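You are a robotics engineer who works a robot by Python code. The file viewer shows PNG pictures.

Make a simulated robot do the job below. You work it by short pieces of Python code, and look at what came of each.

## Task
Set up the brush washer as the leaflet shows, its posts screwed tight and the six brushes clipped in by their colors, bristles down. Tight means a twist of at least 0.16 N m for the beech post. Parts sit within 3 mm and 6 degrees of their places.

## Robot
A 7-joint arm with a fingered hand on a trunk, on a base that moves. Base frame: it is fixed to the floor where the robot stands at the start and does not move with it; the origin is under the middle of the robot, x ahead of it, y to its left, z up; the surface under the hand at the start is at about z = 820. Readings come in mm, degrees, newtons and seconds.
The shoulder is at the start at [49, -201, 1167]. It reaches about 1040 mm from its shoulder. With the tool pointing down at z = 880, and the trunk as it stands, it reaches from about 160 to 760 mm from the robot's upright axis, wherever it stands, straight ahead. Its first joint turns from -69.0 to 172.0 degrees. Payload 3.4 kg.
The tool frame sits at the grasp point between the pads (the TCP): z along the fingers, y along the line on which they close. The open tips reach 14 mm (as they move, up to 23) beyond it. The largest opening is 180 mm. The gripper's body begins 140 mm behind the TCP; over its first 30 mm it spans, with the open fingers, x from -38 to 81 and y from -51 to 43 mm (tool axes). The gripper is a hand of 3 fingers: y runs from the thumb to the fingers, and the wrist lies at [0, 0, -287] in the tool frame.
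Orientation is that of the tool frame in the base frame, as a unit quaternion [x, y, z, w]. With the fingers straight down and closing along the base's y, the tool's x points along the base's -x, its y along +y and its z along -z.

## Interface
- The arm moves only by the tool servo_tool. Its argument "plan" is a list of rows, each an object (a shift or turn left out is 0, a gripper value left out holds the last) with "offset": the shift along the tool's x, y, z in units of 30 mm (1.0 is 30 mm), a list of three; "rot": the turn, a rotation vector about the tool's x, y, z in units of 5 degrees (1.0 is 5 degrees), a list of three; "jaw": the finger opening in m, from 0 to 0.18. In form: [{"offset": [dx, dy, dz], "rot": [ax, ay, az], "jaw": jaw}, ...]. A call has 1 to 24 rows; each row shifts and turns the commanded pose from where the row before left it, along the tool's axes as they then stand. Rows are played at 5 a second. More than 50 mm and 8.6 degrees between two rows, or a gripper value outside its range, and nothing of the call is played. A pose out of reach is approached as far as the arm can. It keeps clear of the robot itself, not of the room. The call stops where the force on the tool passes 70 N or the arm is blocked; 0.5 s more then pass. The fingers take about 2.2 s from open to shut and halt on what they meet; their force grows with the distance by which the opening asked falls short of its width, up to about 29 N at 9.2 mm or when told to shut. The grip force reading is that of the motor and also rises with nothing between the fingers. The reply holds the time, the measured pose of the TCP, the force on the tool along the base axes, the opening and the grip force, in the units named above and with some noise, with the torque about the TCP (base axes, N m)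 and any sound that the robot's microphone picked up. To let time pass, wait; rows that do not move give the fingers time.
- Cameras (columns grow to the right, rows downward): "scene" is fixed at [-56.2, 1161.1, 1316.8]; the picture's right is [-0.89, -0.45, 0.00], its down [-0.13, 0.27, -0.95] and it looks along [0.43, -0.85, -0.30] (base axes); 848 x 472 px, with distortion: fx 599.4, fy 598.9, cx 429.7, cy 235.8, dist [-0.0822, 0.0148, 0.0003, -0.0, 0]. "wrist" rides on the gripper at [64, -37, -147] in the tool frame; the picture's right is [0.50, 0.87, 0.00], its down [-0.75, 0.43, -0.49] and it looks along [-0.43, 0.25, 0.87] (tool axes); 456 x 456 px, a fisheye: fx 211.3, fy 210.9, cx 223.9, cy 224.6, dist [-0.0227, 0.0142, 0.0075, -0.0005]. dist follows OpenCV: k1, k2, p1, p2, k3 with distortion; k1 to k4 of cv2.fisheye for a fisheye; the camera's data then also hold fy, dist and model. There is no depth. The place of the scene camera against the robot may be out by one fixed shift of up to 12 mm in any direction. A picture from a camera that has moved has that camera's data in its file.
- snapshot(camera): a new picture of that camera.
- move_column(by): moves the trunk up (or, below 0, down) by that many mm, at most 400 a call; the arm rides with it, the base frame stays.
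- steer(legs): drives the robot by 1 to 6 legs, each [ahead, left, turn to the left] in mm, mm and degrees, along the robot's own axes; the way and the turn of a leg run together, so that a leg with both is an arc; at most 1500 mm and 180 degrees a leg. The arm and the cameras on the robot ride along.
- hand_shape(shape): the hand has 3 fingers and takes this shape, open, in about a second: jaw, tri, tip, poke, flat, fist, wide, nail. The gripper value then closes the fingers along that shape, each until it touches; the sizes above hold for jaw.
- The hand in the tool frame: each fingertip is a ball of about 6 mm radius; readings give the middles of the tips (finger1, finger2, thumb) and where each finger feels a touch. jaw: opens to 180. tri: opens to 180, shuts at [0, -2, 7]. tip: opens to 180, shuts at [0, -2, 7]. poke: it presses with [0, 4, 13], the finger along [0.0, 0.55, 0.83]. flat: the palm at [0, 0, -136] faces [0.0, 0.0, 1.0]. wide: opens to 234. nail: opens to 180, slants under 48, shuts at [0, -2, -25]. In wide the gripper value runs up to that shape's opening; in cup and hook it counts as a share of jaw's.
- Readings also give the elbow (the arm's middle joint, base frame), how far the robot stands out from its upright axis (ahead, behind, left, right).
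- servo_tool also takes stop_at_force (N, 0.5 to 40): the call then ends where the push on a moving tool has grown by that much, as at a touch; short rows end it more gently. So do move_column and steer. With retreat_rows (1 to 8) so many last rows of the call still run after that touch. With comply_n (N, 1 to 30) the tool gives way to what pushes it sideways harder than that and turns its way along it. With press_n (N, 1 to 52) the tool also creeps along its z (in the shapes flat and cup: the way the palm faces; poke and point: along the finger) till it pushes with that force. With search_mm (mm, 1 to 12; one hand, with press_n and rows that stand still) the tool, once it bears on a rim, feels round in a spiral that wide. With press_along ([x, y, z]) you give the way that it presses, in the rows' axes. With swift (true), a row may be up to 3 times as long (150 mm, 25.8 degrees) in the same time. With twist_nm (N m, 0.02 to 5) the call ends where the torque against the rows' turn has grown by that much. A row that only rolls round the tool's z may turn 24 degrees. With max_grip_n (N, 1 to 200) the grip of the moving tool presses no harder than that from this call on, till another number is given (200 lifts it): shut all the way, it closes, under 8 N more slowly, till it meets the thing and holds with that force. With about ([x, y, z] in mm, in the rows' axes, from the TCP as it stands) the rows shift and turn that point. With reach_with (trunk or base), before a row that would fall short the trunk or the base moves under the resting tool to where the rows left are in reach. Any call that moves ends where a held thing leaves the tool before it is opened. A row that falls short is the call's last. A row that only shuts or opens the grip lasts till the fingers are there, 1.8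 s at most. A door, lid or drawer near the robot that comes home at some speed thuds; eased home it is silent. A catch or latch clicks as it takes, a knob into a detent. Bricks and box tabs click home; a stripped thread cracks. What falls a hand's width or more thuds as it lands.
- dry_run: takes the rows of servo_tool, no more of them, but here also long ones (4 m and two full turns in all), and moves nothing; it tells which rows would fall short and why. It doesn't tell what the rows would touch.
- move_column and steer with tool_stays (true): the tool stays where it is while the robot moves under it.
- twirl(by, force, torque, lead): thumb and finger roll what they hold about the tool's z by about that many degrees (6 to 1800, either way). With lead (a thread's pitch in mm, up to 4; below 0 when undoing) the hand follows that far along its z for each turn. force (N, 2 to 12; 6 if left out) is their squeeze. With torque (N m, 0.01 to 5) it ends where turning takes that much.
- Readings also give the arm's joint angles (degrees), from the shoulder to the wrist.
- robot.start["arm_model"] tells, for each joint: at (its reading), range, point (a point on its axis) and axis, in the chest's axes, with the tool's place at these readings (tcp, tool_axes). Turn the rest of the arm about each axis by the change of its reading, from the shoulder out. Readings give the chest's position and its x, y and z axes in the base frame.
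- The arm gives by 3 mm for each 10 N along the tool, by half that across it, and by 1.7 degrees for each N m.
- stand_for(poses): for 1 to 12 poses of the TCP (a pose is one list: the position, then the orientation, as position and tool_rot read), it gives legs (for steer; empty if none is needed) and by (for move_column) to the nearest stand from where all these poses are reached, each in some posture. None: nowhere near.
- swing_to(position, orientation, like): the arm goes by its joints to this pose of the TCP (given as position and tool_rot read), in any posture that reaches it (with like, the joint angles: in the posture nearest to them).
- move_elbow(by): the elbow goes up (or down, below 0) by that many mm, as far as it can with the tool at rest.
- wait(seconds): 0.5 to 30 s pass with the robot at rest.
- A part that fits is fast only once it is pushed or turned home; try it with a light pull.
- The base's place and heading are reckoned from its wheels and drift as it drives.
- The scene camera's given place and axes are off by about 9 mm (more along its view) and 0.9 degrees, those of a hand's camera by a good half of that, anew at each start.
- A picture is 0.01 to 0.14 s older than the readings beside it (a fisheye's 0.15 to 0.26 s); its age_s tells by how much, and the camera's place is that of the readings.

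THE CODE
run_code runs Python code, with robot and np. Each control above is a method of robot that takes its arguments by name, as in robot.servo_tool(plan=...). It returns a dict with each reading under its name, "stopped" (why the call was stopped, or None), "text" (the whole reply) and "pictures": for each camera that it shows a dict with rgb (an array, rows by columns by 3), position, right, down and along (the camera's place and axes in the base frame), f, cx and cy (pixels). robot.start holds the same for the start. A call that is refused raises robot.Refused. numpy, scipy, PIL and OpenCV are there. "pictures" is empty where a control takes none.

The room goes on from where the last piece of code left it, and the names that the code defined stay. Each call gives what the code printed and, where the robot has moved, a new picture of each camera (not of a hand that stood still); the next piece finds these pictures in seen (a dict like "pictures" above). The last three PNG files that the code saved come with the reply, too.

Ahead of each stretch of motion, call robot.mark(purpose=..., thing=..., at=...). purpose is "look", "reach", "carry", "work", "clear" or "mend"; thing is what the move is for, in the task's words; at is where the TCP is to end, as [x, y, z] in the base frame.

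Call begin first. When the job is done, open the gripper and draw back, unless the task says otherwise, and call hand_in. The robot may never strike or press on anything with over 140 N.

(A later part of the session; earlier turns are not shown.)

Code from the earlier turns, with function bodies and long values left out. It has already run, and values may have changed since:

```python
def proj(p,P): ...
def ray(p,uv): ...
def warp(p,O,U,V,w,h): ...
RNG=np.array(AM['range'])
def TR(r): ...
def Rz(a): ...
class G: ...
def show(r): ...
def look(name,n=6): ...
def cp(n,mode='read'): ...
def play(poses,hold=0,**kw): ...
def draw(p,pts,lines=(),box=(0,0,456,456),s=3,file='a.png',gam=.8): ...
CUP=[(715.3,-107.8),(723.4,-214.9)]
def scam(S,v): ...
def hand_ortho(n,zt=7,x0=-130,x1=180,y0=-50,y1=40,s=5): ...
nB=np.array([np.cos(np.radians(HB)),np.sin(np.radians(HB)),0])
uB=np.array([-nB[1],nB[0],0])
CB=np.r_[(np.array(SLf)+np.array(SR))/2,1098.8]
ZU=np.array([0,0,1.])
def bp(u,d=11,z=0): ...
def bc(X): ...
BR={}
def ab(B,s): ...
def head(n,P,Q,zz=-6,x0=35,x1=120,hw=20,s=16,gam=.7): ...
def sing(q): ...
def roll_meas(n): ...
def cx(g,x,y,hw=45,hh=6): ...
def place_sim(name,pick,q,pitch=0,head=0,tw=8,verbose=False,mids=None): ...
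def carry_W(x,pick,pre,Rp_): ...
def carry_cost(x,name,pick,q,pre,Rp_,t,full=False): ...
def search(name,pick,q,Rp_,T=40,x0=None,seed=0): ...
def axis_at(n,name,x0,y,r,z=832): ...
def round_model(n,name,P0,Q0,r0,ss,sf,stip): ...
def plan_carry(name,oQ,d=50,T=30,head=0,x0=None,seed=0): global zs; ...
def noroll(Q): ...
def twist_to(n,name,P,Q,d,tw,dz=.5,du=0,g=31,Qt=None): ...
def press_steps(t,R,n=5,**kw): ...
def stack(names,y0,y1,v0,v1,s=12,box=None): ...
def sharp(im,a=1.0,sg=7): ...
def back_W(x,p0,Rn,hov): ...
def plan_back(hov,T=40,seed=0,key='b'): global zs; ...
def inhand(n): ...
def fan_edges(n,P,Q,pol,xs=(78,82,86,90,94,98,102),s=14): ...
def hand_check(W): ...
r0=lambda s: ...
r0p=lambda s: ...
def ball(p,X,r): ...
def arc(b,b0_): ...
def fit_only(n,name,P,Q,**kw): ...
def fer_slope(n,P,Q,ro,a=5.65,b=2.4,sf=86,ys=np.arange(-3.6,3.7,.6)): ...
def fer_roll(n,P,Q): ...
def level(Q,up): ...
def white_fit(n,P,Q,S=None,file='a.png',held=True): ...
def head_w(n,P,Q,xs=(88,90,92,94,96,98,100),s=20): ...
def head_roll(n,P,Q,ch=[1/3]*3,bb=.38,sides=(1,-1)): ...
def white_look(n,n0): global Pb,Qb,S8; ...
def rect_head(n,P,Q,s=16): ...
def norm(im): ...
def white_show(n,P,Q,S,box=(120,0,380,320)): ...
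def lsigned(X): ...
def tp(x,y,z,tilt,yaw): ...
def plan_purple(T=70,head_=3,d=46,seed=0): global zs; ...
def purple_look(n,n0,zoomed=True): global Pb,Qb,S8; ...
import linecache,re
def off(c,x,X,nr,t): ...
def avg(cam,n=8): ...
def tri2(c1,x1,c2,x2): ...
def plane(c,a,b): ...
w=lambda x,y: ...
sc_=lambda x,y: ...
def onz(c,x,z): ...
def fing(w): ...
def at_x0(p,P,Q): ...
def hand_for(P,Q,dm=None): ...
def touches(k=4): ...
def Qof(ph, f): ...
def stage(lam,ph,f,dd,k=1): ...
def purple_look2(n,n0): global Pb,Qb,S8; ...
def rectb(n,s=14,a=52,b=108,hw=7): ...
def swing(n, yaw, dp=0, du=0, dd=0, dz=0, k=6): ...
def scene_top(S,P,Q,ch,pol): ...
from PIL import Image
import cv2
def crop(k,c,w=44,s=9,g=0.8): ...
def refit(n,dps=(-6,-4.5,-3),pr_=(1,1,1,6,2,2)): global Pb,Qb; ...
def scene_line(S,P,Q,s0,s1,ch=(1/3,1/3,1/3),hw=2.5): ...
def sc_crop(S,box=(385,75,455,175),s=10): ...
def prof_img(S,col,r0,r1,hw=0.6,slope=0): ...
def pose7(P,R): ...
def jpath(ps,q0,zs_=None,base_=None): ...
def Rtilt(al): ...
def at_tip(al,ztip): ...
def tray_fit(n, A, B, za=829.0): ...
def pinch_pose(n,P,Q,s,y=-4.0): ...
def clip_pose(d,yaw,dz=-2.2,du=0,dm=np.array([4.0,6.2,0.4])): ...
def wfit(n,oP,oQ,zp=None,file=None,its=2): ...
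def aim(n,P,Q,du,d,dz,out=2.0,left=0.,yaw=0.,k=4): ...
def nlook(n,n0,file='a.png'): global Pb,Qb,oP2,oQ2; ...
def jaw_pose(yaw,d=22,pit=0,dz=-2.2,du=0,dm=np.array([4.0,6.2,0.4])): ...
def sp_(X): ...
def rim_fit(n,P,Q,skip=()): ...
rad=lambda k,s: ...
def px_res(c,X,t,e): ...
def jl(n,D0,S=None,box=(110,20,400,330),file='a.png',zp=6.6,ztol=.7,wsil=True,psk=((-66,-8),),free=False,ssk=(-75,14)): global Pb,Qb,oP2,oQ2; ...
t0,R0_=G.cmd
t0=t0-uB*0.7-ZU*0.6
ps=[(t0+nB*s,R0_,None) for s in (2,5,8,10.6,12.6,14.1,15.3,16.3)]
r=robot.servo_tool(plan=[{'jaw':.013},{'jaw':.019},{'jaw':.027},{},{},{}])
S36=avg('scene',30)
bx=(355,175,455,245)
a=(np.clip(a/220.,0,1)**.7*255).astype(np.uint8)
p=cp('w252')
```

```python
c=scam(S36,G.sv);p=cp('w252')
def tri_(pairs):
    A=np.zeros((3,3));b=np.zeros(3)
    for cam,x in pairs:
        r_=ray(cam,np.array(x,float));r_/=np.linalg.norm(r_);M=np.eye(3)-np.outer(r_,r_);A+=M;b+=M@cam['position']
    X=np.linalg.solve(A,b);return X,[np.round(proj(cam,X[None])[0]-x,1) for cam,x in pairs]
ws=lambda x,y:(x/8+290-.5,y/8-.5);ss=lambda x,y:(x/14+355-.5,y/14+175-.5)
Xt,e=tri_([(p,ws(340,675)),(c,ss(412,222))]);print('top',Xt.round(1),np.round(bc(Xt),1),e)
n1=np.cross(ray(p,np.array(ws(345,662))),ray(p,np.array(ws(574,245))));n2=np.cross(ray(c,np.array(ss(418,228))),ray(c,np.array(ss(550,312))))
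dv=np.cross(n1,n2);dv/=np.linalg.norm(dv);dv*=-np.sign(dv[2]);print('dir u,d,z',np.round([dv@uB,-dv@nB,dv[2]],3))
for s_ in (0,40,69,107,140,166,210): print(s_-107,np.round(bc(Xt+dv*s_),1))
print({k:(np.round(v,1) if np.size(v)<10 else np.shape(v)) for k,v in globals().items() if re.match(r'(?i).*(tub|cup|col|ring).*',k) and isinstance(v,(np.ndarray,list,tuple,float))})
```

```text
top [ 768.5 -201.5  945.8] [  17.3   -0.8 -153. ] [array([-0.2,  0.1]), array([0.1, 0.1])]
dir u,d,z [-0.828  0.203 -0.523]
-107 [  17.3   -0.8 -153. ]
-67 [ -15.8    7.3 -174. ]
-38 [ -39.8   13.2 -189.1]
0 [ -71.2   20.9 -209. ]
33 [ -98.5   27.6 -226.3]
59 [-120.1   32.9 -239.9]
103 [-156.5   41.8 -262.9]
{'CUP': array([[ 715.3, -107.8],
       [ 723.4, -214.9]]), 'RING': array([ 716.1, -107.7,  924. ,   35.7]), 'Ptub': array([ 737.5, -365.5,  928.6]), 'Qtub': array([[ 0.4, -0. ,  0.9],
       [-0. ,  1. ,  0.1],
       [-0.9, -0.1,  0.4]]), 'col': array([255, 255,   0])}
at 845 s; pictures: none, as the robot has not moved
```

```python
B3=np.stack([uB,-nB,ZU])  # rows: u,d,z
def toB(X): return (np.asarray(X)-CB)@B3.T
print(toB(Xt).round(1),[toB(np.r_[c_,924]).round(1) for c_ in CUP])
cupsB=[toB(np.r_[c_,924])[:2] for c_ in CUP]
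def sd_cyl(X,c,r,z0,z1):
    a=np.hypot(X[...,0]-c[0],X[...,1]-c[1])-r;b=np.maximum(z0-X[...,2],X[...,2]-z1)
    return np.where((a<0)&(b<0),np.maximum(a,b),np.hypot(np.maximum(a,0),np.maximum(b,0)))
def sd_box(X,lo,hi):
    q=np.maximum(np.array(lo)-X,X-np.array(hi));return np.linalg.norm(np.maximum(q,0),axis=-1)+np.minimum(q.max(-1),0)
OB={'collarR':lambda X:np.minimum.reduce([sd_cyl(X,cupsB[1],37,-190,-174),sd_cyl(X,cupsB[1],48,-198,-185),sd_cyl(X,cupsB[1],43,-270,-190)]),
'collarL':lambda X:np.minimum.reduce([sd_cyl(X,cupsB[0],37,-190,-174),sd_cyl(X,cupsB[0],48,-198,-185),sd_cyl(X,cupsB[0],43,-270,-190)]),
'tub':lambda X:np.minimum(sd_box(X,(-187,2,-270),(-85,92,-212)),sd_box(X,(-194,12,-225),(-79,81,-203))),
'postR':lambda X:sd_cyl(X,(-185,0),12.7,-270,16),'postL':lambda X:sd_cyl(X,(185,0),12.7,-270,16),
'beam':lambda X:sd_box(X,(-200,-11,-11),(200,11,11)),'wall':lambda X:X[...,1]+90,'plate':lambda X:X[...,2]+264,
'white':lambda X:sd_box(X,(-107,16,-108),(-93,29,109)),'yellow':lambda X:np.minimum(sd_box(X,(-70,12,-113),(-27,26,-74)),sd_box(X,(-57,15,-74),(-40,33,114))),
'green':lambda X:sd_box(X,(-6,17,-116),(22,35,108)),'blue':lambda X:sd_box(X,(44,17,-112),(77,35,111)),'red':lambda X:sd_box(X,(98,15,-132),(153,38,130))}
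def hand_sph(w):
    r_=w/2+6;o=[]
    for a in([.866,.5],[-.866,.5],[0,-1]):
        ch=np.array([[r_,7,7],[r_+7,0,9.5],[r_+14,-5,9.5],[r_+23,-12,7],[.45*r_+51,-57,8],[32,-138,10]])
        for i in range(5):
            k=max(2,int(np.linalg.norm(ch[i+1,:2]-ch[i,:2])/7))
            for f in np.arange(k)/k: q_=ch[i]*(1-f)+ch[i+1]*f;o.append([a[0]*q_[0],a[1]*q_[0],q_[1],q_[2]])
    o+=[[0,0,z,44] for z in(-165,-195,-230,-265,-290)]+[[70,-40,-160,24],[45,-26,-180,20]]
    return np.array(o)
def clr(P,R_,w,names=None,detail=False):
    H=hand_sph(w) if np.ndim(w)==0 else w;X=toB(P+H[:,:3]@R_.T);o={k:float((f(X)-H[:,3]).min()) for k,f in OB.items()}
    if detail: return {k:round(v,1) for k,v in sorted(o.items(),key=lambda t:t[1])[:4]}
    return min(o.values())
H26=hand_sph(26);res_=[]
for s_ in range(-101,12,7):
    X=Xt+dv*(s_+107)
    for yaw in range(-70,71,10):
        for pit in range(-10,81,10):
            z=Rz(yaw)@nB*np.cos(np.radians(pit))-ZU*np.sin(np.radians(pit));ca=z@dv
            if abs(ca)>.77: continue
            for sg in(1,-1):
                y=sg*np.cross(z,dv);y/=np.linalg.norm(y);R_=np.stack([np.cross(y,z),y,z],1);P=X-R_@[0,-3.5,7.5]
                res_.append((clr(P,R_,H26),s_,yaw,pit,sg,round(np.degrees(np.arcsin(ca))),P,R_))
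res_.sort(key=lambda t:-t[0])
for t in res_[:25]: print(round(t[0],1),t[1:6],clr(t[6],t[7],H26,detail=True),(B3@t[7][:,1]).round(2))
print()
for s_ in range(-101,12,7):
    t=[t for t in res_ if t[1]==s_][0];print(round(t[0],1),t[1:6],clr(t[6],t[7],H26,detail=True))
```

```text
[  17.3   -0.8 -153. ] [array([ 114.6,   45.6, -174.8]), array([   7.2,   45.1, -174.8])]
-1.7 (-87, 40, 50, -1, -2) {'green': -1.7, 'collarR': -1.1, 'yellow': -0.2, 'white': 0.5} [-0.41 -0.85  0.32]
-1.8 (-101, 0, 50, -1, 16) {'yellow': -1.8, 'blue': -0.8, 'collarR': 1.6, 'green': 2.0} [-0.51 -0.66  0.55]
-2.7 (-101, 0, 40, -1, 10) {'collarR': -2.7, 'blue': -1.1, 'green': 3.9, 'yellow': 8.7} [-0.54 -0.54  0.64]
-3.0 (-87, 40, 40, -1, -11) {'collarR': -3.0, 'green': -2.1, 'yellow': 0.8, 'white': 7.6} [-0.45 -0.8   0.39]
-3.4 (-94, -10, 50, -1, 21) {'blue': -3.4, 'collarR': -3.1, 'yellow': 2.9, 'green': 7.0} [-0.52 -0.62  0.59]
-3.5 (-101, 10, 50, 1, 10) {'collarR': -3.5, 'blue': -3.0, 'yellow': -1.9, 'green': 5.4} [ 0.49  0.7  -0.51]
-3.6 (-94, 0, 50, -1, 16) {'green': -3.6, 'collarR': -2.1, 'yellow': 1.8, 'blue': 4.6} [-0.51 -0.66  0.55]
-3.7 (-17, 10, 40, -1, 4) {'tub': -3.7, 'collarR': -2.4, 'yellow': -1.2, 'green': 26.0} [-0.53 -0.6   0.6 ]
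-4.0 (-17, 10, 30, -1, -2) {'tub': -4.0, 'collarR': -3.1, 'yellow': 11.3, 'green': 30.4} [-0.55 -0.49  0.68]
-4.4 (-94, 40, 40, -1, -11) {'green': -4.4, 'collarR': 0.6, 'yellow': 4.4, 'white': 6.6} [-0.45 -0.8   0.39]
-4.4 (-10, -10, 40, -1, 17) {'tub': -4.4, 'collarR': -4.1, 'yellow': 1.0, 'green': 16.2} [-0.55 -0.48  0.68]
-4.4 (-101, 0, 50, 1, 16) {'green': -4.4, 'blue': -3.5, 'collarR': -2.5, 'yellow': 4.0} [ 0.51  0.66 -0.55]
-4.8 (-80, 40, 50, -1, -2) {'collarR': -4.8, 'yellow': -3.5, 'white': -2.1, 'green': 1.8} [-0.41 -0.85  0.32]
-4.9 (-17, 10, 20, -1, -8) {'tub': -4.9, 'collarR': -3.8, 'yellow': 23.1, 'plate': 35.0} [-0.56 -0.37  0.74]
-4.9 (-101, 20, 50, 1, 6) {'yellow': -4.9, 'collarR': -4.2, 'blue': -2.0, 'green': 15.2} [ 0.47  0.75 -0.46]
-5.1 (-94, 10, 60, 1, 16) {'blue': -5.1, 'collarR': -2.5, 'yellow': 2.9, 'green': 4.8} [ 0.45  0.79 -0.41]
-5.1 (-24, 30, 30, -1, -14) {'tub': -5.1, 'collarR': -3.6, 'yellow': 4.1, 'white': 28.2} [-0.51 -0.66  0.55]
-5.1 (-31, 70, 30, -1, -28) {'tub': -5.1, 'collarR': -4.7, 'white': -3.9, 'postR': 5.7} [-0.29 -0.95  0.09]
-5.3 (-3, -30, 60, -1, 35) {'collarR': -5.3, 'yellow': -5.2, 'tub': -5.1, 'green': 5.8} [-0.49 -0.71  0.5 ]
-5.3 (-17, 20, 40, -1, -2) {'tub': -5.3, 'yellow': -1.9, 'collarR': 0.2, 'white': 33.2} [-0.51 -0.67  0.54]
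-5.4 (-17, 10, 10, -1, -14) {'tub': -5.4, 'collarR': -3.9, 'plate': 22.6, 'yellow': 33.1} [-0.56 -0.24  0.79]
-5.5 (-101, 10, 30, -1, -2) {'collarR': -5.5, 'green': -4.8, 'blue': 9.1, 'yellow': 17.4} [-0.55 -0.49  0.68]
-5.6 (-24, 20, 40, -1, -2) {'collarR': -5.6, 'yellow': -4.7, 'tub': -1.4, 'green': 28.3} [-0.51 -0.67  0.54]
-5.6 (-87, -20, 60, -1, 30) {'yellow': -5.6, 'blue': -5.6, 'collarR': -3.7, 'green': 3.2} [-0.49 -0.72  0.49]
-5.7 (-94, 40, 50, -1, -2) {'green': -5.7, 'yellow': -0.7, 'collarR': 2.5, 'white': 5.9} [-0.41 -0.85  0.32]

-1.8 (-101, 0, 50, -1, 16) {'yellow': -1.8, 'blue': -0.8, 'collarR': 1.6, 'green': 2.0}
-3.4 (-94, -10, 50, -1, 21) {'blue': -3.4, 'collarR': -3.1, 'yellow': 2.9, 'green': 7.0}
-1.7 (-87, 40, 50, -1, -2) {'green': -1.7, 'collarR': -1.1, 'yellow': -0.2, 'white': 0.5}
-4.8 (-80, 40, 50, -1, -2) {'collarR': -4.8, 'yellow': -3.5, 'white': -2.1, 'green': 1.8}
-7.3 (-73, 40, 60, -1, 6) {'collarR': -7.3, 'yellow': -7.2, 'white': -4.7, 'green': 4.5}
-6.1 (-66, 50, 60, 1, 4) {'collarR': -6.1, 'white': -5.1, 'yellow': -2.8, 'green': -1.9}
-7.5 (-59, 30, 20, 1, -22) {'collarR': -7.5, 'tub': -3.4, 'yellow': 6.8, 'white': 8.4}
-7.1 (-52, 60, 50, 1, -7) {'white': -7.1, 'collarR': -6.7, 'postR': 5.0, 'green': 5.5}
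-6.6 (-45, 70, 40, 1, -18) {'collarR': -6.6, 'tub': -1.1, 'postR': 1.6, 'white': 13.9}
-6.3 (-38, 70, 40, 1, -18) {'collarR': -6.3, 'tub': -4.9, 'postR': 6.5, 'yellow': 18.1}
-5.1 (-31, 70, 30, -1, -28) {'tub': -5.1, 'collarR': -4.7, 'white': -3.9, 'postR': 5.7}
-5.1 (-24, 30, 30, -1, -14) {'tub': -5.1, 'collarR': -3.6, 'yellow': 4.1, 'white': 28.2}
-3.7 (-17, 10, 40, -1, 4) {'tub': -3.7, 'collarR': -2.4, 'yellow': -1.2, 'green': 26.0}
-4.4 (-10, -10, 40, -1, 17) {'tub': -4.4, 'collarR': -4.1, 'yellow': 1.0, 'green': 16.2}
-5.3 (-3, -30, 60, -1, 35) {'collarR': -5.3, 'yellow': -5.2, 'tub': -5.1, 'green': 5.8}
-7.5 (4, -40, 60, -1, 40) {'tub': -7.5, 'yellow': -4.4, 'collarR': -3.8, 'green': 1.9}
-10.0 (11, -50, 60, -1, 45) {'tub': -10.0, 'yellow': -3.0, 'collarR': -2.8, 'green': -2.0}
at 845 s; pictures: none, as the robot has not moved
```

```python
ims=[]
for n in ('w207','w238'):
    p=cp(n);s=4
    im=warp(p,bp(190,25,-60),-uB/s,-ZU/s,320*s,110*s).astype(float);im=(np.clip(im/220,0,1)**.75*255).astype(np.uint8).copy();ov=im.copy()
    for u in range(-120,191,20): c_=(190-u)*s;cv2.line(ov,(c_,0),(c_,im.shape[0]),(0,255,255),1);[cv2.putText(k,str(u),(c_+2,12),0,.4,(255,0,0),1) for k in(im,ov)]
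    for z in range(-160,-59,10): c_=(-60-z)*s;cv2.line(ov,(0,c_),(im.shape[1],c_),(0,255,255),1);[cv2.putText(k,str(z),(2,c_-2),0,.4,(255,0,0),1) for k in(im,ov)]
    ims.append(cv2.addWeighted(im,.8,ov,.2,0))
Image.fromarray(np.vstack(ims)).save('a.png')
def ring_lines(i):
    c_=CUP[i];th=np.linspace(0,2*np.pi,50)
    return [np.stack([c_[0]+r_*np.cos(th),c_[1]+r_*np.sin(th),0*th+z_],1) for r_,z_ in((35.7,924),(48,912),(48,902))]
p=cp('w250');draw(p,[],ring_lines(0)+ring_lines(1),box=(300,20,420,140),s=8,file='b.png')
```

```text
at 845 s; pictures: a.png, b.png
```

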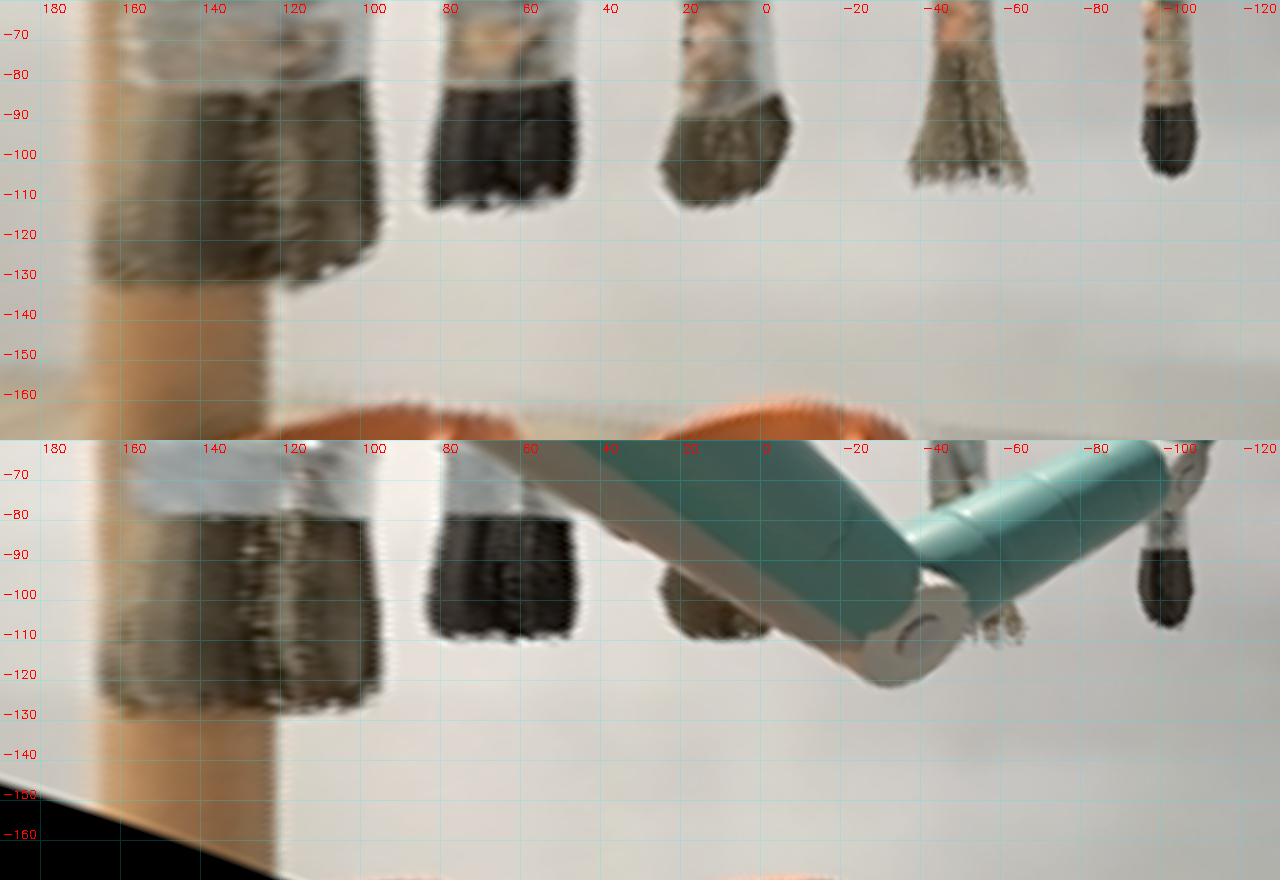

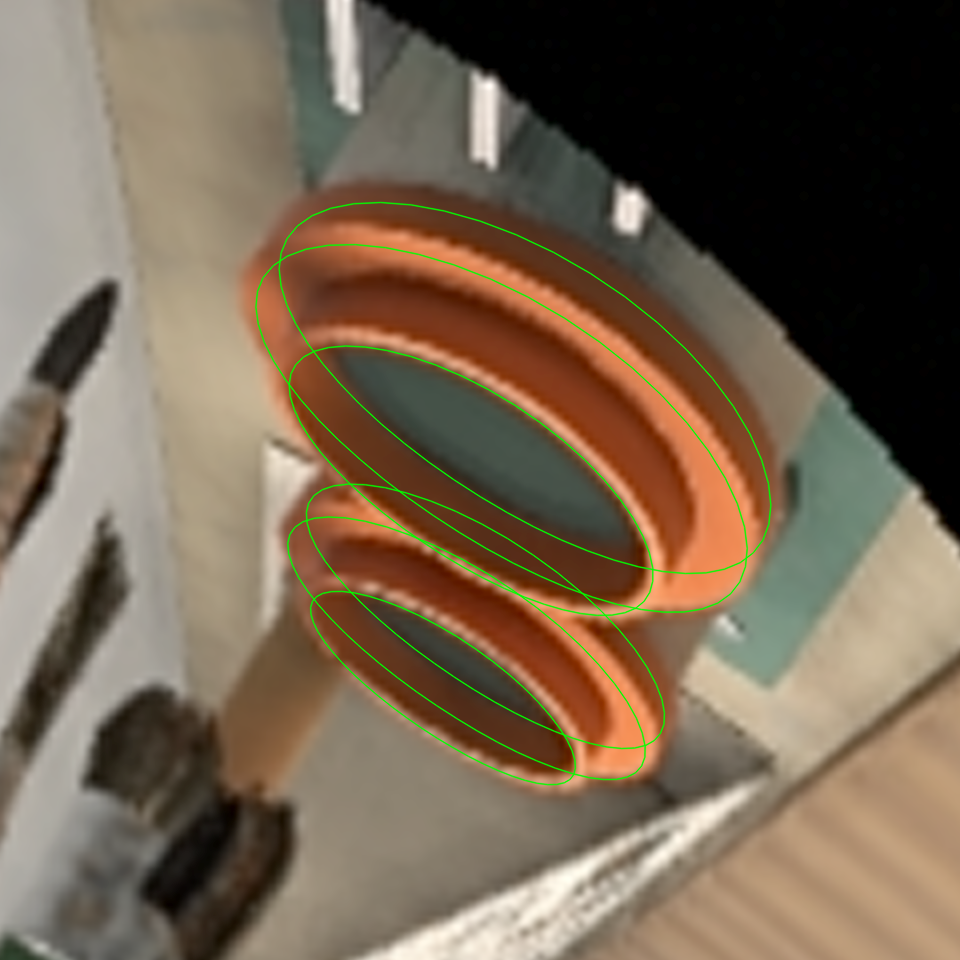

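```python
def sd_tube(X,c,r0,r1,z0,z1):
    rr=np.hypot(X[...,0]-c[0],X[...,1]-c[1]);a=np.maximum(rr-r1,r0-rr);b=np.maximum(z0-X[...,2],X[...,2]-z1)
    return np.where((a<0)&(b<0),np.maximum(a,b),np.hypot(np.maximum(a,0),np.maximum(b,0)))
for nm,i in(('collarR',1),('collarL',0)):
    OB[nm]=(lambda i:lambda X:np.minimum.reduce([sd_tube(X,cupsB[i],35,38.3,-200,-174.5),sd_tube(X,cupsB[i],35,50.5,-200,-188.5),sd_cyl(X,cupsB[i],45,-270,-200)]))(i)
OB['white']=lambda X:sd_box(X,(-107,16,-107),(-93,29,109))
OB['yellow']=lambda X:np.minimum(sd_box(X,(-66,14,-109),(-34,25,-74)),sd_box(X,(-57,15,-74),(-40,33,114)))
OB['green']=lambda X:sd_box(X,(-1,20,-106),(16,32,108))-5
OB['blue']=lambda X:sd_box(X,(47,18,-111),(74,34,111))
OB['red']=lambda X:sd_box(X,(99,16,-130),(153,37,130))
def grasp_pose(v,sg):
    s_,yaw,pit,ro,zo=v;X=Xt+dv*(s_+107)
    z=Rz(yaw)@nB*np.cos(np.radians(pit))-ZU*np.sin(np.radians(pit));y=sg*np.cross(z,dv);y/=np.linalg.norm(y)
    R_=np.stack([np.cross(y,z),y,z],1)@Rz(ro);return X-R_@[0,-3.3,zo],R_
H22=hand_sph(22)
from scipy.optimize import differential_evolution as DE
cands=[]
for sg in(1,-1):
    for lo,hi in((-101,-92),(-92,-75),(-35,5)):
        def cost(v):
            P,R_=grasp_pose(v,sg);return -clr(P,R_,H22)+max(0,abs(R_[:,2]@dv)-.72)*100
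        o_=DE(cost,[(lo,hi),(-50,70),(0,80),(-10,10),(6.8,8.0)],maxiter=28,popsize=9,seed=1,tol=1e-3,polish=False)
        P,R_=grasp_pose(o_.x,sg);cands.append((sg,o_.x,P,R_))
        print(sg,o_.x.round(1),clr(P,R_,H22,detail=True),'along',np.degrees(np.arcsin(R_[:,2]@dv)).round(),'y',(B3@R_[:,1]).round(2),'way in',[round(clr(P-R_[:,2]*k,R_,H22),1) for k in(10,20,30,45,60,80)])
```

```text
1 [-100.9   18.9   56.9   -9.9    7.7] {'collarR': 2.4, 'blue': 2.5, 'green': 3.5, 'yellow': 10.6} along 11.0 y [ 0.29  0.84 -0.46] way in [2.1, 1.0, 1.3, -4.5, -10.6, -7.1]
1 [-91.8  12.7  63.3  -7.1   8. ] {'collarR': 0.5, 'blue': 0.5, 'green': 1.0, 'white': 8.3} along 17.0 y [ 0.31  0.87 -0.39] way in [-0.7, -1.2, 0.4, -2.4, -7.9, -5.5]
1 [-27.7  69.1  48.6   9.6   7.7] {'collarR': -2.9, 'tub': -2.5, 'postR': 10.2, 'yellow': 11.2} along -10.0 y [0.4  0.92 0.04] way in [0.6, 6.5, 10.6, 6.4, 2.2, -3.4]
-1 [-100.8   -8.1   51.     9.7    7.8] {'blue': 4.0, 'green': 4.0, 'collarR': 4.1, 'yellow': 10.4} along 21.0 y [-0.65 -0.55  0.52] way in [3.1, 2.3, 1.5, -5.3, -7.1, -4.4]
-1 [-89.4  34.9  42.4   9.8   8. ] {'green': 1.9, 'yellow': 2.0, 'collarR': 2.3, 'white': 17.4} along -7.0 y [-0.58 -0.75  0.31] way in [1.8, 1.6, 0.0, -1.2, 1.8, 2.8]
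-1 [-17.2   6.9  43.6  -9.9   8. ] {'collarR': 0.6, 'tub': 0.7, 'yellow': 5.1, 'green': 16.0} along 8.0 y [-0.37 -0.67  0.65] way in [-3.1, -1.3, 1.4, 9.7, 20.9, 32.4]
at 845 s; pictures: none, as the robot has not moved
```

```python
SOFT=('white','yellow','green','blue','red')
def wclr(P,R_,H,extra=9):
    X=toB(P+H[:,:3]@R_.T);return min(float((f(X)-H[:,3]).min())-(extra if k in SOFT else 0) for k,f in OB.items())
H20=hand_sph(20);H18=hand_sph(18)
cands=[]
for sg in(1,-1):
    for lo,hi in((-102,-90),(-90,-60),(-45,8)):
        H_=H18 if hi<-50 else H20
        def cost(v):
            P,R_=grasp_pose(v,sg);return -wclr(P,R_,H_)+max(0,abs(R_[:,2]@dv)-.8)*100
        best_=None
        for seed in(1,2):
            o_=DE(cost,[(lo,hi),(-60,80),(-5,80),(-15,15),(6.8,8.0)],maxiter=30,popsize=9,seed=seed,tol=1e-3,polish=False)
            if best_ is None or o_.fun<best_.fun: best_=o_
        P,R_=grasp_pose(best_.x,sg);cands.append((sg,best_.x,P,R_))
        print(sg,best_.x.round(1),clr(P,R_,H_,detail=True),'along',np.degrees(np.arcsin(R_[:,2]@dv)).round(),'y',(B3@R_[:,1]).round(2))
```

```text
1 [-92.4  16.9  56.9 -11.7   7.3] {'collarR': -1.5, 'yellow': 7.3, 'green': 7.3, 'blue': 7.7} along 12.0 y [ 0.26  0.84 -0.47]
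1 [-85.5 -15.5  38.5   5.9   8. ] {'collarR': -3.5, 'yellow': 5.4, 'green': 5.5, 'blue': 5.9} along 20.0 y [ 0.64  0.38 -0.67]
1 [-32.9  70.4  39.8  13.9   7.7] {'collarR': -0.9, 'tub': -0.7, 'postR': 7.3, 'yellow': 8.2} along -18.0 y [0.42 0.9  0.12]
-1 [-98.6  -6.4  36.9   5.6   7.3] {'collarR': -0.9, 'blue': 4.7, 'green': 4.7, 'yellow': 21.9} along 13.0 y [-0.63 -0.42  0.65]
-1 [-89.1  -9.2  37.9  -0.1   6.8] {'collarR': -4.2, 'green': 4.6, 'blue': 4.7, 'yellow': 21.1} along 15.0 y [-0.55 -0.46  0.7 ]
-1 [-17.2   4.3  41.2 -14.9   8. ] {'collarR': 2.5, 'tub': 2.6, 'yellow': 13.0, 'green': 13.8} along 8.0 y [-0.3  -0.64  0.71]
at 845 s; pictures: none, as the robot has not moved
```

```python
import inspect, time
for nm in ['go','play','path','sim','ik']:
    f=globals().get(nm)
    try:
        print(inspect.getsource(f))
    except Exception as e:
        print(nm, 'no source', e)
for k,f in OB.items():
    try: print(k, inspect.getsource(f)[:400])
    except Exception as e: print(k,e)
S=avg('scene',10)
sc_crop(S,(340,50,500,220),6).save('s.png')
Wn=avg('wrist',6)
Image.fromarray(Wn['rgb']).resize((912,912),Image.BICUBIC).save('w.png')
```

```text
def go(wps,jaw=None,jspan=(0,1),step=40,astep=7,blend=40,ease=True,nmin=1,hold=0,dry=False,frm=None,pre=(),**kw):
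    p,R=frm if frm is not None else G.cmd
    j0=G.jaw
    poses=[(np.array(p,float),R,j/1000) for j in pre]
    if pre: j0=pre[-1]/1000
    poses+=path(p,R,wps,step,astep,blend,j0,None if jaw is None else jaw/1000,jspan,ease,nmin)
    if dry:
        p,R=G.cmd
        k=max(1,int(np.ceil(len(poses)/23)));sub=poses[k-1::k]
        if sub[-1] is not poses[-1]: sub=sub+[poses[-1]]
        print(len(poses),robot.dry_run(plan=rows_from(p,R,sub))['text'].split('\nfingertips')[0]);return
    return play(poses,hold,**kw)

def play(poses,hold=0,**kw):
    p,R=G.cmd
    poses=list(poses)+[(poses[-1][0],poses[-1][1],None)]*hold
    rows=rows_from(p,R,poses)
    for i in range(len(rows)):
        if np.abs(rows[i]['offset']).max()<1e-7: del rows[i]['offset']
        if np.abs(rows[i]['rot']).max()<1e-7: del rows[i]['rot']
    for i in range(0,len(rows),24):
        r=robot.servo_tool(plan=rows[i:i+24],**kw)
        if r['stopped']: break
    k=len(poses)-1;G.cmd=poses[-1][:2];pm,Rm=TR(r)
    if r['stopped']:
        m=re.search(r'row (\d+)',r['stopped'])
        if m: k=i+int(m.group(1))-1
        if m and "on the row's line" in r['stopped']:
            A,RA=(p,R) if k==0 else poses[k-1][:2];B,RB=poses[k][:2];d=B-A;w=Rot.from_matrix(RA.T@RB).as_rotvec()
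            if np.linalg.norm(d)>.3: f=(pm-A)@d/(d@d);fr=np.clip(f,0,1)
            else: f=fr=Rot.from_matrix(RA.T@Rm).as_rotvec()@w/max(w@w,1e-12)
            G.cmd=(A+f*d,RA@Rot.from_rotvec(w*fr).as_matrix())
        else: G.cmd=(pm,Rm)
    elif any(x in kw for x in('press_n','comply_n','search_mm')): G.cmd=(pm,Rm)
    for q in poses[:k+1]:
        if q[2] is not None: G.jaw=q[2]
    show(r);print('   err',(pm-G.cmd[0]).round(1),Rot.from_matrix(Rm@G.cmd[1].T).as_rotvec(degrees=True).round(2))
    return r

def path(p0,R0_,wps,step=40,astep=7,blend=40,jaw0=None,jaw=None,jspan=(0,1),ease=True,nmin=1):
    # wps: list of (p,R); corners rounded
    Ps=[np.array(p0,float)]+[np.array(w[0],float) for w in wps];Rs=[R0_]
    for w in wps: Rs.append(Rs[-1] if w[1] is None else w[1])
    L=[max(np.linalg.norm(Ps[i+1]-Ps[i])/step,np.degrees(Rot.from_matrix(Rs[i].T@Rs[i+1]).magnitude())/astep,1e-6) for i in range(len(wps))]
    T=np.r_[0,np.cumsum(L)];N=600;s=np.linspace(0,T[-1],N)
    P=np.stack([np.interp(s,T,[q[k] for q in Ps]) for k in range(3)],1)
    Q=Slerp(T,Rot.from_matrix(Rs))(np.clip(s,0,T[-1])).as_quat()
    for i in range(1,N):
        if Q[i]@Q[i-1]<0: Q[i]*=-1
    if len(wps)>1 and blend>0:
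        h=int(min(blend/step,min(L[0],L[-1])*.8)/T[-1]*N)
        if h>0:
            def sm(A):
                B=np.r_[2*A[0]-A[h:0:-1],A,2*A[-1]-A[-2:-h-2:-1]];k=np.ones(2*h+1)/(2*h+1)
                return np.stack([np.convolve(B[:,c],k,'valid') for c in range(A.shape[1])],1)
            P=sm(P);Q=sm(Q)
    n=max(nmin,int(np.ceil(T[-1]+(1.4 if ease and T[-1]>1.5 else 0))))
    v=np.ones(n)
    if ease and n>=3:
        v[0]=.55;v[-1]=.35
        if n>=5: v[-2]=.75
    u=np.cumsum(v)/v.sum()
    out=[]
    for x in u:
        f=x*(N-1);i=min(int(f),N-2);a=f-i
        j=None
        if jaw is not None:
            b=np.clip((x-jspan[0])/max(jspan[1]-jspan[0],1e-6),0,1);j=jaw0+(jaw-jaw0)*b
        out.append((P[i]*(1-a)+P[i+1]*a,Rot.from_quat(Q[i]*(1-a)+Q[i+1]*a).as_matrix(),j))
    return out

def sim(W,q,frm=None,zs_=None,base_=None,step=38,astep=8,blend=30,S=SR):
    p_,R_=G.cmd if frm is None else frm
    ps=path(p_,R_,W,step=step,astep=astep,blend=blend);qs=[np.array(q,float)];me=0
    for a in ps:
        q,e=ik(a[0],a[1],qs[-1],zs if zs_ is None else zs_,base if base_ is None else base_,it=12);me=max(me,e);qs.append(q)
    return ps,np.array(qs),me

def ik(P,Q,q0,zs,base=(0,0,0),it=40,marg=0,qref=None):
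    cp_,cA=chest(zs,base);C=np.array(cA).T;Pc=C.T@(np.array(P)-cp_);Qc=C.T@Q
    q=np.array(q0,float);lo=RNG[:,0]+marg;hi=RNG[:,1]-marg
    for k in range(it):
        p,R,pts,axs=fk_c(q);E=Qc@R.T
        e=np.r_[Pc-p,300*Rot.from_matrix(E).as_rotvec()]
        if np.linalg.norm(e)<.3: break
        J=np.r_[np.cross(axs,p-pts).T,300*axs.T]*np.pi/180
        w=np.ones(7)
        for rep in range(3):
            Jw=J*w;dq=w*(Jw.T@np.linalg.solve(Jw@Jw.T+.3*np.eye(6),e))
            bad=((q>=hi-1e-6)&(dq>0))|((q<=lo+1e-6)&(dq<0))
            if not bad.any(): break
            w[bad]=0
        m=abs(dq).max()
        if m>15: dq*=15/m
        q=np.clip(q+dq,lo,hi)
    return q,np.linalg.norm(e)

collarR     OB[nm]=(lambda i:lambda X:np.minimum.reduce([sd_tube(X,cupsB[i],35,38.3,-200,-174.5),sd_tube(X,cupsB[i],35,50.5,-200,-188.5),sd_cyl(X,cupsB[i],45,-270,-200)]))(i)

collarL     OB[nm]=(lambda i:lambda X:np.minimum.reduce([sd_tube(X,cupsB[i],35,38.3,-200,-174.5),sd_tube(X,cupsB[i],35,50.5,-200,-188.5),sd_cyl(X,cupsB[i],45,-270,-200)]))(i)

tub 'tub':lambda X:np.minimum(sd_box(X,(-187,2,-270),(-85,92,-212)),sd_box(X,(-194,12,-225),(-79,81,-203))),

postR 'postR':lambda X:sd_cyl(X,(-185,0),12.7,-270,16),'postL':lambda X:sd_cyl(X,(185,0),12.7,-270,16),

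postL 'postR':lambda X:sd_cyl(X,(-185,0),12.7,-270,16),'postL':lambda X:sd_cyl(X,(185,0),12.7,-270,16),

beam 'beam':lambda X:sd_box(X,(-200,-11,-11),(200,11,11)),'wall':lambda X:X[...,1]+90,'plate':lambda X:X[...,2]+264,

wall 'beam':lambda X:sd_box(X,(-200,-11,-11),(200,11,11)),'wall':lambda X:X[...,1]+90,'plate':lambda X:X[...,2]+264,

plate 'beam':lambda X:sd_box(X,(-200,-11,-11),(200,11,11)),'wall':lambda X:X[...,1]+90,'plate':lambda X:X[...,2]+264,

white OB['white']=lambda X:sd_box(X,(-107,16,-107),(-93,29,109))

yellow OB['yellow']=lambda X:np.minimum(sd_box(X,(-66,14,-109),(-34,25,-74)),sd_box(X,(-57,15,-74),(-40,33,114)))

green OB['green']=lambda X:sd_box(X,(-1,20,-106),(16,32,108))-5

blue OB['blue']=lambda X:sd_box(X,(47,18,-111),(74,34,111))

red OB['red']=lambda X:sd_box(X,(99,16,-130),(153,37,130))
at 845 s; pictures: s.png, w.png
```

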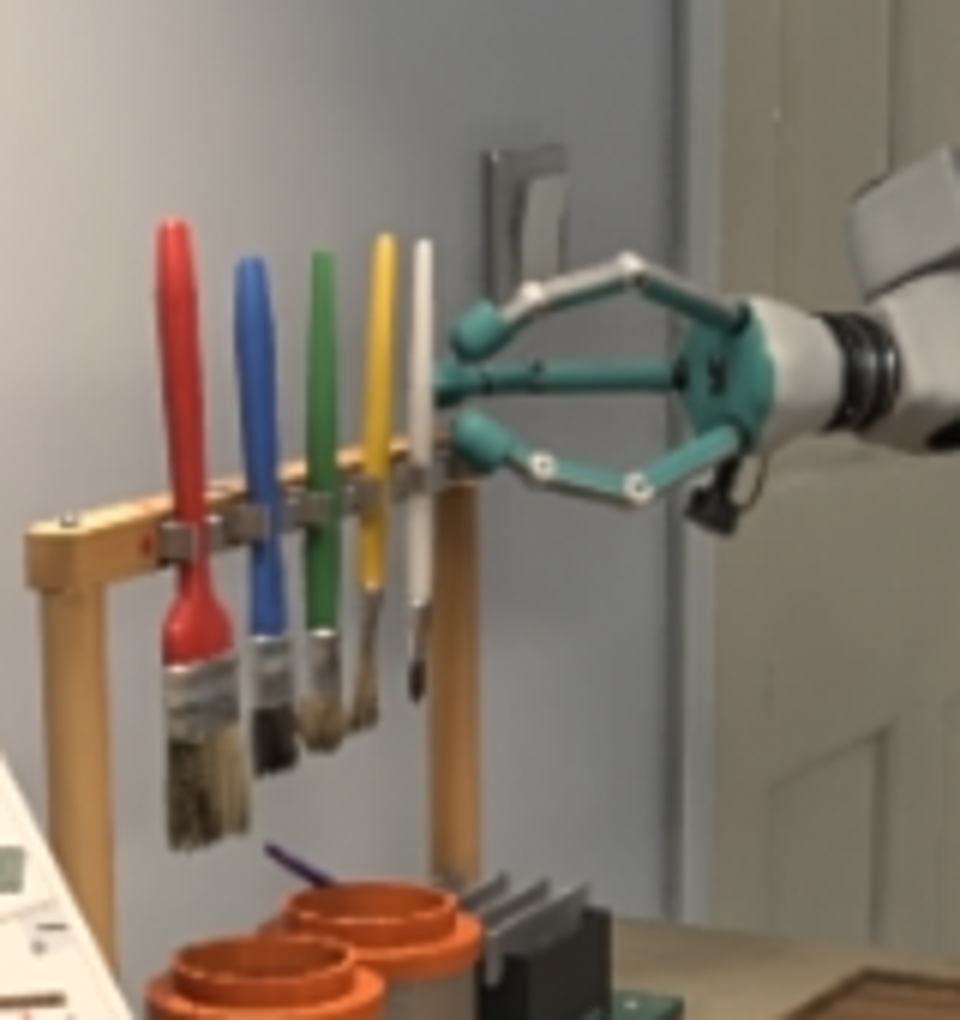

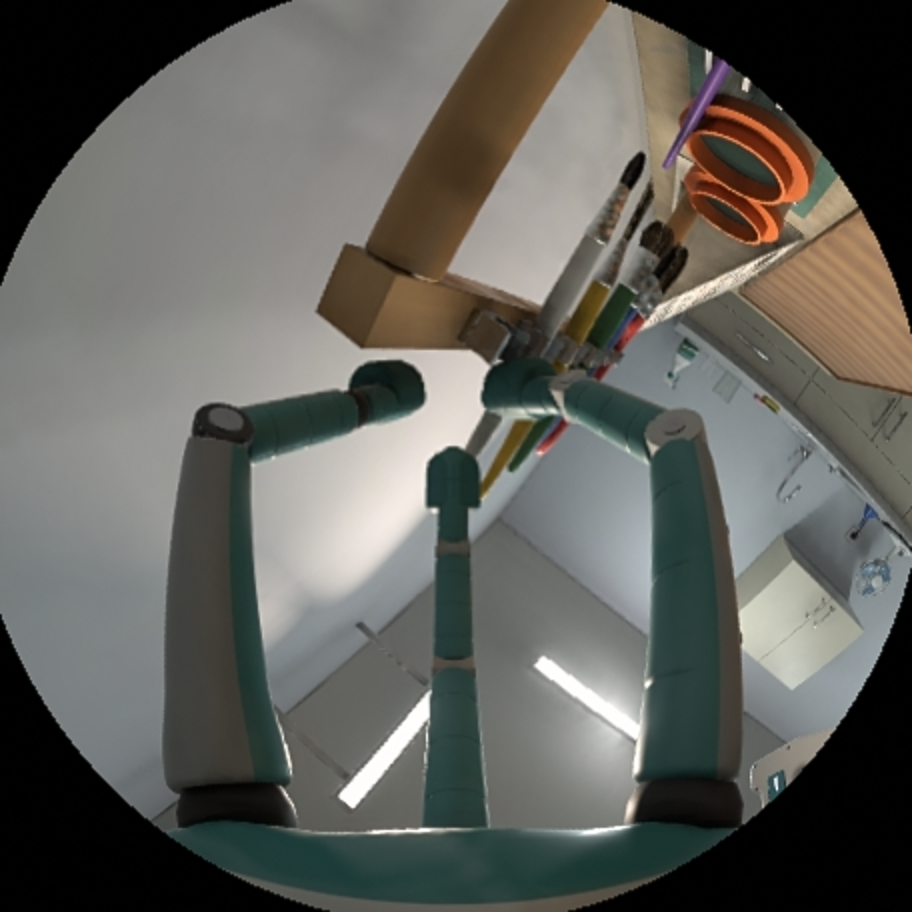

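```python
print([k for k in vars(G)])
import linecache
ks=[k for k in linecache.cache if re.fullmatch(r'code\d+',k)]
ks.sort(key=lambda k:int(k[4:]))
print(len(ks),ks[:3],ks[-3:])
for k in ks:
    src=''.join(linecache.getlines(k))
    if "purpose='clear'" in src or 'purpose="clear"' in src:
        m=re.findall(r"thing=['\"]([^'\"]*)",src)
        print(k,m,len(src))
```

```text
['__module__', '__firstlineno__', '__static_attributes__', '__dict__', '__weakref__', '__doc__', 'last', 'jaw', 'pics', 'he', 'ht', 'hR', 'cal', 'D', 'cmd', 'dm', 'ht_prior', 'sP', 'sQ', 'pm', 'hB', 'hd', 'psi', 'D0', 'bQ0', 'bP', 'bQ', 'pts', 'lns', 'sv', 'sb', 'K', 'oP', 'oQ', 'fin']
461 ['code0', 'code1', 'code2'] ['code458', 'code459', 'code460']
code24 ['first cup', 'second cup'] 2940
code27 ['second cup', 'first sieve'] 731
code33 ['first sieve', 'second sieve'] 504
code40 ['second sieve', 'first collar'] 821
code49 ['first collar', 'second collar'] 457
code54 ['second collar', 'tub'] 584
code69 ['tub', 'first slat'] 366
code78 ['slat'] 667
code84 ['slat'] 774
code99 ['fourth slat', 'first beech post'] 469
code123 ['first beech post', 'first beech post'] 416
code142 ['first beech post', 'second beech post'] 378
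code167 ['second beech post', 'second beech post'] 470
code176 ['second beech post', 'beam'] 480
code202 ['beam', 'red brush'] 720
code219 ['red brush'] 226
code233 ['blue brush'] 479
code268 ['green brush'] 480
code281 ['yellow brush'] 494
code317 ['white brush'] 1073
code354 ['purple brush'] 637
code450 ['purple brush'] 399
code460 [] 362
at 845 s; pictures: none, as the robot has not moved
```

```python
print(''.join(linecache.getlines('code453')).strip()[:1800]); print('....')
print(BR['purple']['s'],BR['purple']['a'])
print('Xt',Xt,'dv',dv,toB(Xt),B3@dv,'cups',cupsB)
print(RNG.T)
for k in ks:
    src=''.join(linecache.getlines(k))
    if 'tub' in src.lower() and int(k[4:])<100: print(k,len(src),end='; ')
```

```text
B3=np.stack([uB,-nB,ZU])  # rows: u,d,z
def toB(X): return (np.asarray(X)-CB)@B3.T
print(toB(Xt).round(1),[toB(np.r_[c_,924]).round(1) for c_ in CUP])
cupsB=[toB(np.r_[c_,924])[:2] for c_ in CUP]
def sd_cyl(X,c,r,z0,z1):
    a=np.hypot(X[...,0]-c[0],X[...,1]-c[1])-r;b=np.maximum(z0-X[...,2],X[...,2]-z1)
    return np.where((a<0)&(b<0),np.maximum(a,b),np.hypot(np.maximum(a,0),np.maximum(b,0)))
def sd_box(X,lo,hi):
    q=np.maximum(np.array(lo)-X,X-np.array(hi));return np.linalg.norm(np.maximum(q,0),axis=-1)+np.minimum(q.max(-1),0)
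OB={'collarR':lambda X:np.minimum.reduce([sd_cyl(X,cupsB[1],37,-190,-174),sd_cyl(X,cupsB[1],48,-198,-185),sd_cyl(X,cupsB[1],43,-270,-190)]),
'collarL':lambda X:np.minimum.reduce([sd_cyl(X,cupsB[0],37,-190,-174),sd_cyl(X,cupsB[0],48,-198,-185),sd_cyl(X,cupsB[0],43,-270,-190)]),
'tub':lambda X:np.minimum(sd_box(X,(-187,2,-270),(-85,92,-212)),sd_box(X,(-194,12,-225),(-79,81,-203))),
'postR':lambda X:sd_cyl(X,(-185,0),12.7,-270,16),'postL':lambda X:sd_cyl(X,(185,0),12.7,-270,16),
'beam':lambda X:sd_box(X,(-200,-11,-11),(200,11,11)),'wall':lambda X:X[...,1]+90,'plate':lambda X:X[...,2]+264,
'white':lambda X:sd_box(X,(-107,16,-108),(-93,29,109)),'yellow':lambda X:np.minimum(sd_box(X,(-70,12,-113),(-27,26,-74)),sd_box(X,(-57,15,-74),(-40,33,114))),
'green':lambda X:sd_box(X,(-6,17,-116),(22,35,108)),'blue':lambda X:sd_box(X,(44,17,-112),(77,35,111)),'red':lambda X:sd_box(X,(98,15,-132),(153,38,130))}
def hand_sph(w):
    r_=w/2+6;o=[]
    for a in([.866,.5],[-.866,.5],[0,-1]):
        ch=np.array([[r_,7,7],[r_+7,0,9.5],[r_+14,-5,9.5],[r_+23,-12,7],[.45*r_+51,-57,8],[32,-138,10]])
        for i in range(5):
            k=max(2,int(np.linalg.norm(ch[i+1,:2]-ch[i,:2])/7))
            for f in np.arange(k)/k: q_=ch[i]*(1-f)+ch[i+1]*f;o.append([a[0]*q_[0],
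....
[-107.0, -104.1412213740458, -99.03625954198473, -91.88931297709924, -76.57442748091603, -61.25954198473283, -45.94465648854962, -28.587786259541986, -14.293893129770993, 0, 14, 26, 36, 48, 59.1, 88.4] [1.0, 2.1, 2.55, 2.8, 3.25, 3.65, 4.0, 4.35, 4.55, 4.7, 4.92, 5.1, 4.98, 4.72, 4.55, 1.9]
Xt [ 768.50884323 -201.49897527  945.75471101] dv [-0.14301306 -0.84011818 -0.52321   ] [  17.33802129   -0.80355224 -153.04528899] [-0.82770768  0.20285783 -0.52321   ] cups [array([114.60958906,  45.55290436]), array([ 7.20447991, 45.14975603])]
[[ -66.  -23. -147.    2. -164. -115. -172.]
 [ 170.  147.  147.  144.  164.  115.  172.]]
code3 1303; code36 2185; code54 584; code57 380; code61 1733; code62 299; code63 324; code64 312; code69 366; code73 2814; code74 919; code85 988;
at 845 s; pictures: none, as the robot has not moved
```

```python
Xg=bp(-62,25,-205)
rows=[]
for n,p in G.pics.items():
    try:
        c=np.array(p['position']);v=Xg-c;dist=np.linalg.norm(v);ang=np.degrees(np.arccos(v@np.array(p['along'])/dist))
        if ang<58 and dist<300: rows.append((n,round(dist),round(ang),toB(c).round().tolist()))
    except Exception as e: pass
for x in rows: print(x)
```

```text
('w4', 296, 38, [-288.0, 89.0, -25.0])
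('w5', 267, 46, [-289.0, 89.0, -81.0])
('w6', 267, 46, [-289.0, 89.0, -82.0])
('w7', 225, 51, [79.0, 112.0, -53.0])
('w8', 215, 54, [81.0, 110.0, -69.0])
('w11', 177, 25, [-29.0, 110.0, -53.0])
('w12', 161, 26, [-30.0, 107.0, -70.0])
('w15', 286, 43, [80.0, 113.0, 27.0])
('w16', 223, 52, [80.0, 111.0, -56.0])
('w19', 251, 21, [-29.0, 109.0, 29.0])
('w20', 173, 25, [-26.0, 110.0, -59.0])
('w23', 262, 45, [81.0, 113.0, -3.0])
('w24', 251, 47, [81.0, 110.0, -17.0])
('w25', 249, 47, [80.0, 109.0, -18.0])
('w26', 246, 48, [82.0, 111.0, -25.0])
('w29', 217, 23, [-28.0, 110.0, -8.0])
('w30', 207, 23, [-27.0, 109.0, -20.0])
('w31', 200, 23, [-28.0, 108.0, -26.0])
('w35', 192, 14, [-151.0, 108.0, -57.0])
('w36', 188, 15, [-151.0, 109.0, -63.0])
('w37', 188, 15, [-152.0, 107.0, -63.0])
('w38', 187, 16, [-155.0, 108.0, -65.0])
('w39', 180, 17, [-154.0, 106.0, -73.0])
('w40', 224, 8, [-130.0, 132.0, -20.0])
('w41', 226, 8, [-131.0, 133.0, -19.0])
('w44', 174, 22, [-46.0, 46.0, -33.0])
('w45', 172, 22, [-49.0, 48.0, -35.0])
('w46', 158, 21, [-48.0, 48.0, -49.0])
('w47', 157, 21, [-50.0, 47.0, -50.0])
('w48', 155, 21, [-49.0, 47.0, -52.0])
('w51', 179, 19, [-43.0, 68.0, -33.0])
('w52', 177, 20, [-48.0, 61.0, -32.0])
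('w53', 164, 20, [-50.0, 62.0, -46.0])
('w54', 163, 19, [-50.0, 62.0, -46.0])
('w55', 161, 20, [-48.0, 58.0, -48.0])
('w58', 186, 20, [-44.0, 90.0, -31.0])
('w59', 177, 20, [-46.0, 82.0, -38.0])
('w60', 167, 21, [-46.0, 84.0, -50.0])
('w61', 165, 21, [-47.0, 87.0, -52.0])
('w64', 196, 23, [-45.0, 114.0, -32.0])
('w65', 191, 23, [-44.0, 113.0, -36.0])
('w66', 175, 25, [-46.0, 111.0, -53.0])
('w72', 287, 33, [-258.0, 128.0, -22.0])
('w73', 290, 33, [-259.0, 130.0, -20.0])
('w74', 284, 32, [-261.0, 131.0, -32.0])
('w75', 201, 51, [-101.0, 122.0, -34.0])
('w108', 298, 50, [-45.0, 165.0, 58.0])
('w109', 291, 50, [-45.0, 164.0, 50.0])
('w110', 274, 48, [-44.0, 166.0, 30.0])
('w185', 225, 57, [-193.0, 174.0, -98.0])
('w194', 221, 56, [-188.0, 165.0, -91.0])
('w196', 231, 53, [-190.0, 180.0, -92.0])
('w197', 231, 53, [-190.0, 180.0, -92.0])
('w198', 268, 49, [-180.0, 231.0, -81.0])
('w199', 210, 35, [-178.0, 200.0, -222.0])
('w200', 211, 35, [-180.0, 199.0, -222.0])
('w201', 213, 39, [-180.0, 201.0, -184.0])
('w202', 213, 39, [-180.0, 201.0, -184.0])
('w203', 216, 34, [-184.0, 202.0, -225.0])
('w204', 216, 34, [-184.0, 202.0, -225.0])
('w205', 216, 34, [-184.0, 202.0, -225.0])
('w206', 230, 43, [-183.0, 212.0, -145.0])
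('w237', 228, 57, [-167.0, 200.0, -104.0])
('w238', 230, 57, [-164.0, 204.0, -104.0])
('w242', 296, 41, [-110.0, 300.0, -107.0])
('w243', 292, 42, [-110.0, 299.0, -114.0])
('w244', 293, 42, [-111.0, 299.0, -112.0])
('w245', 295, 42, [-107.0, 300.0, -110.0])
('w246', 295, 42, [-107.0, 301.0, -112.0])
('w247', 299, 39, [-108.0, 300.0, -97.0])
at 845 s; pictures: none, as the robot has not moved
```

```python
def tubl(uc,dc,h=50,sl=59):
    L=[]
    cs=[(uc-h,dc-h),(uc+h,dc-h),(uc+h,dc+h),(uc-h,dc+h),(uc-h,dc-h)]
    for a,b in zip(cs[:-1],cs[1:]): L.append(np.linspace(bp(*a,-211.8),bp(*b,-211.8),12))
    for k in(-33,-11,11,33): L.append(np.linspace(bp(uc-sl,dc+k,-203),bp(uc+sl,dc+k,-203),12))
    return L
def ring(c,r,z): return [bp(c[0]+r*np.cos(a),c[1]+r*np.sin(a),z) for a in np.linspace(0,2*np.pi,50)]
Lc=[ring(cupsB[1],38.3,-174.5),ring(cupsB[1],50.5,-188.5)]
ims=[draw(cp(n),[],tubl(-108.1,43.5)+Lc,box=(0,0,456,456),s=2,file=None,gam=.65) for n in('w66','w206')]
Image.fromarray(np.concatenate(ims,1)).save('a.png')
print(toB(np.array([733.3,-329.8,887])))
S30=avg('scene',20);c=scam(S30,G.sv)
draw(c,[],tubl(-108.1,43.5)+Lc,box=(355,175,465,245),s=12,file='b.png',gam=.7)
```

```text
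[-108.10957865   43.5102747  -211.8       ]
at 845 s; pictures: a.png, b.png
```

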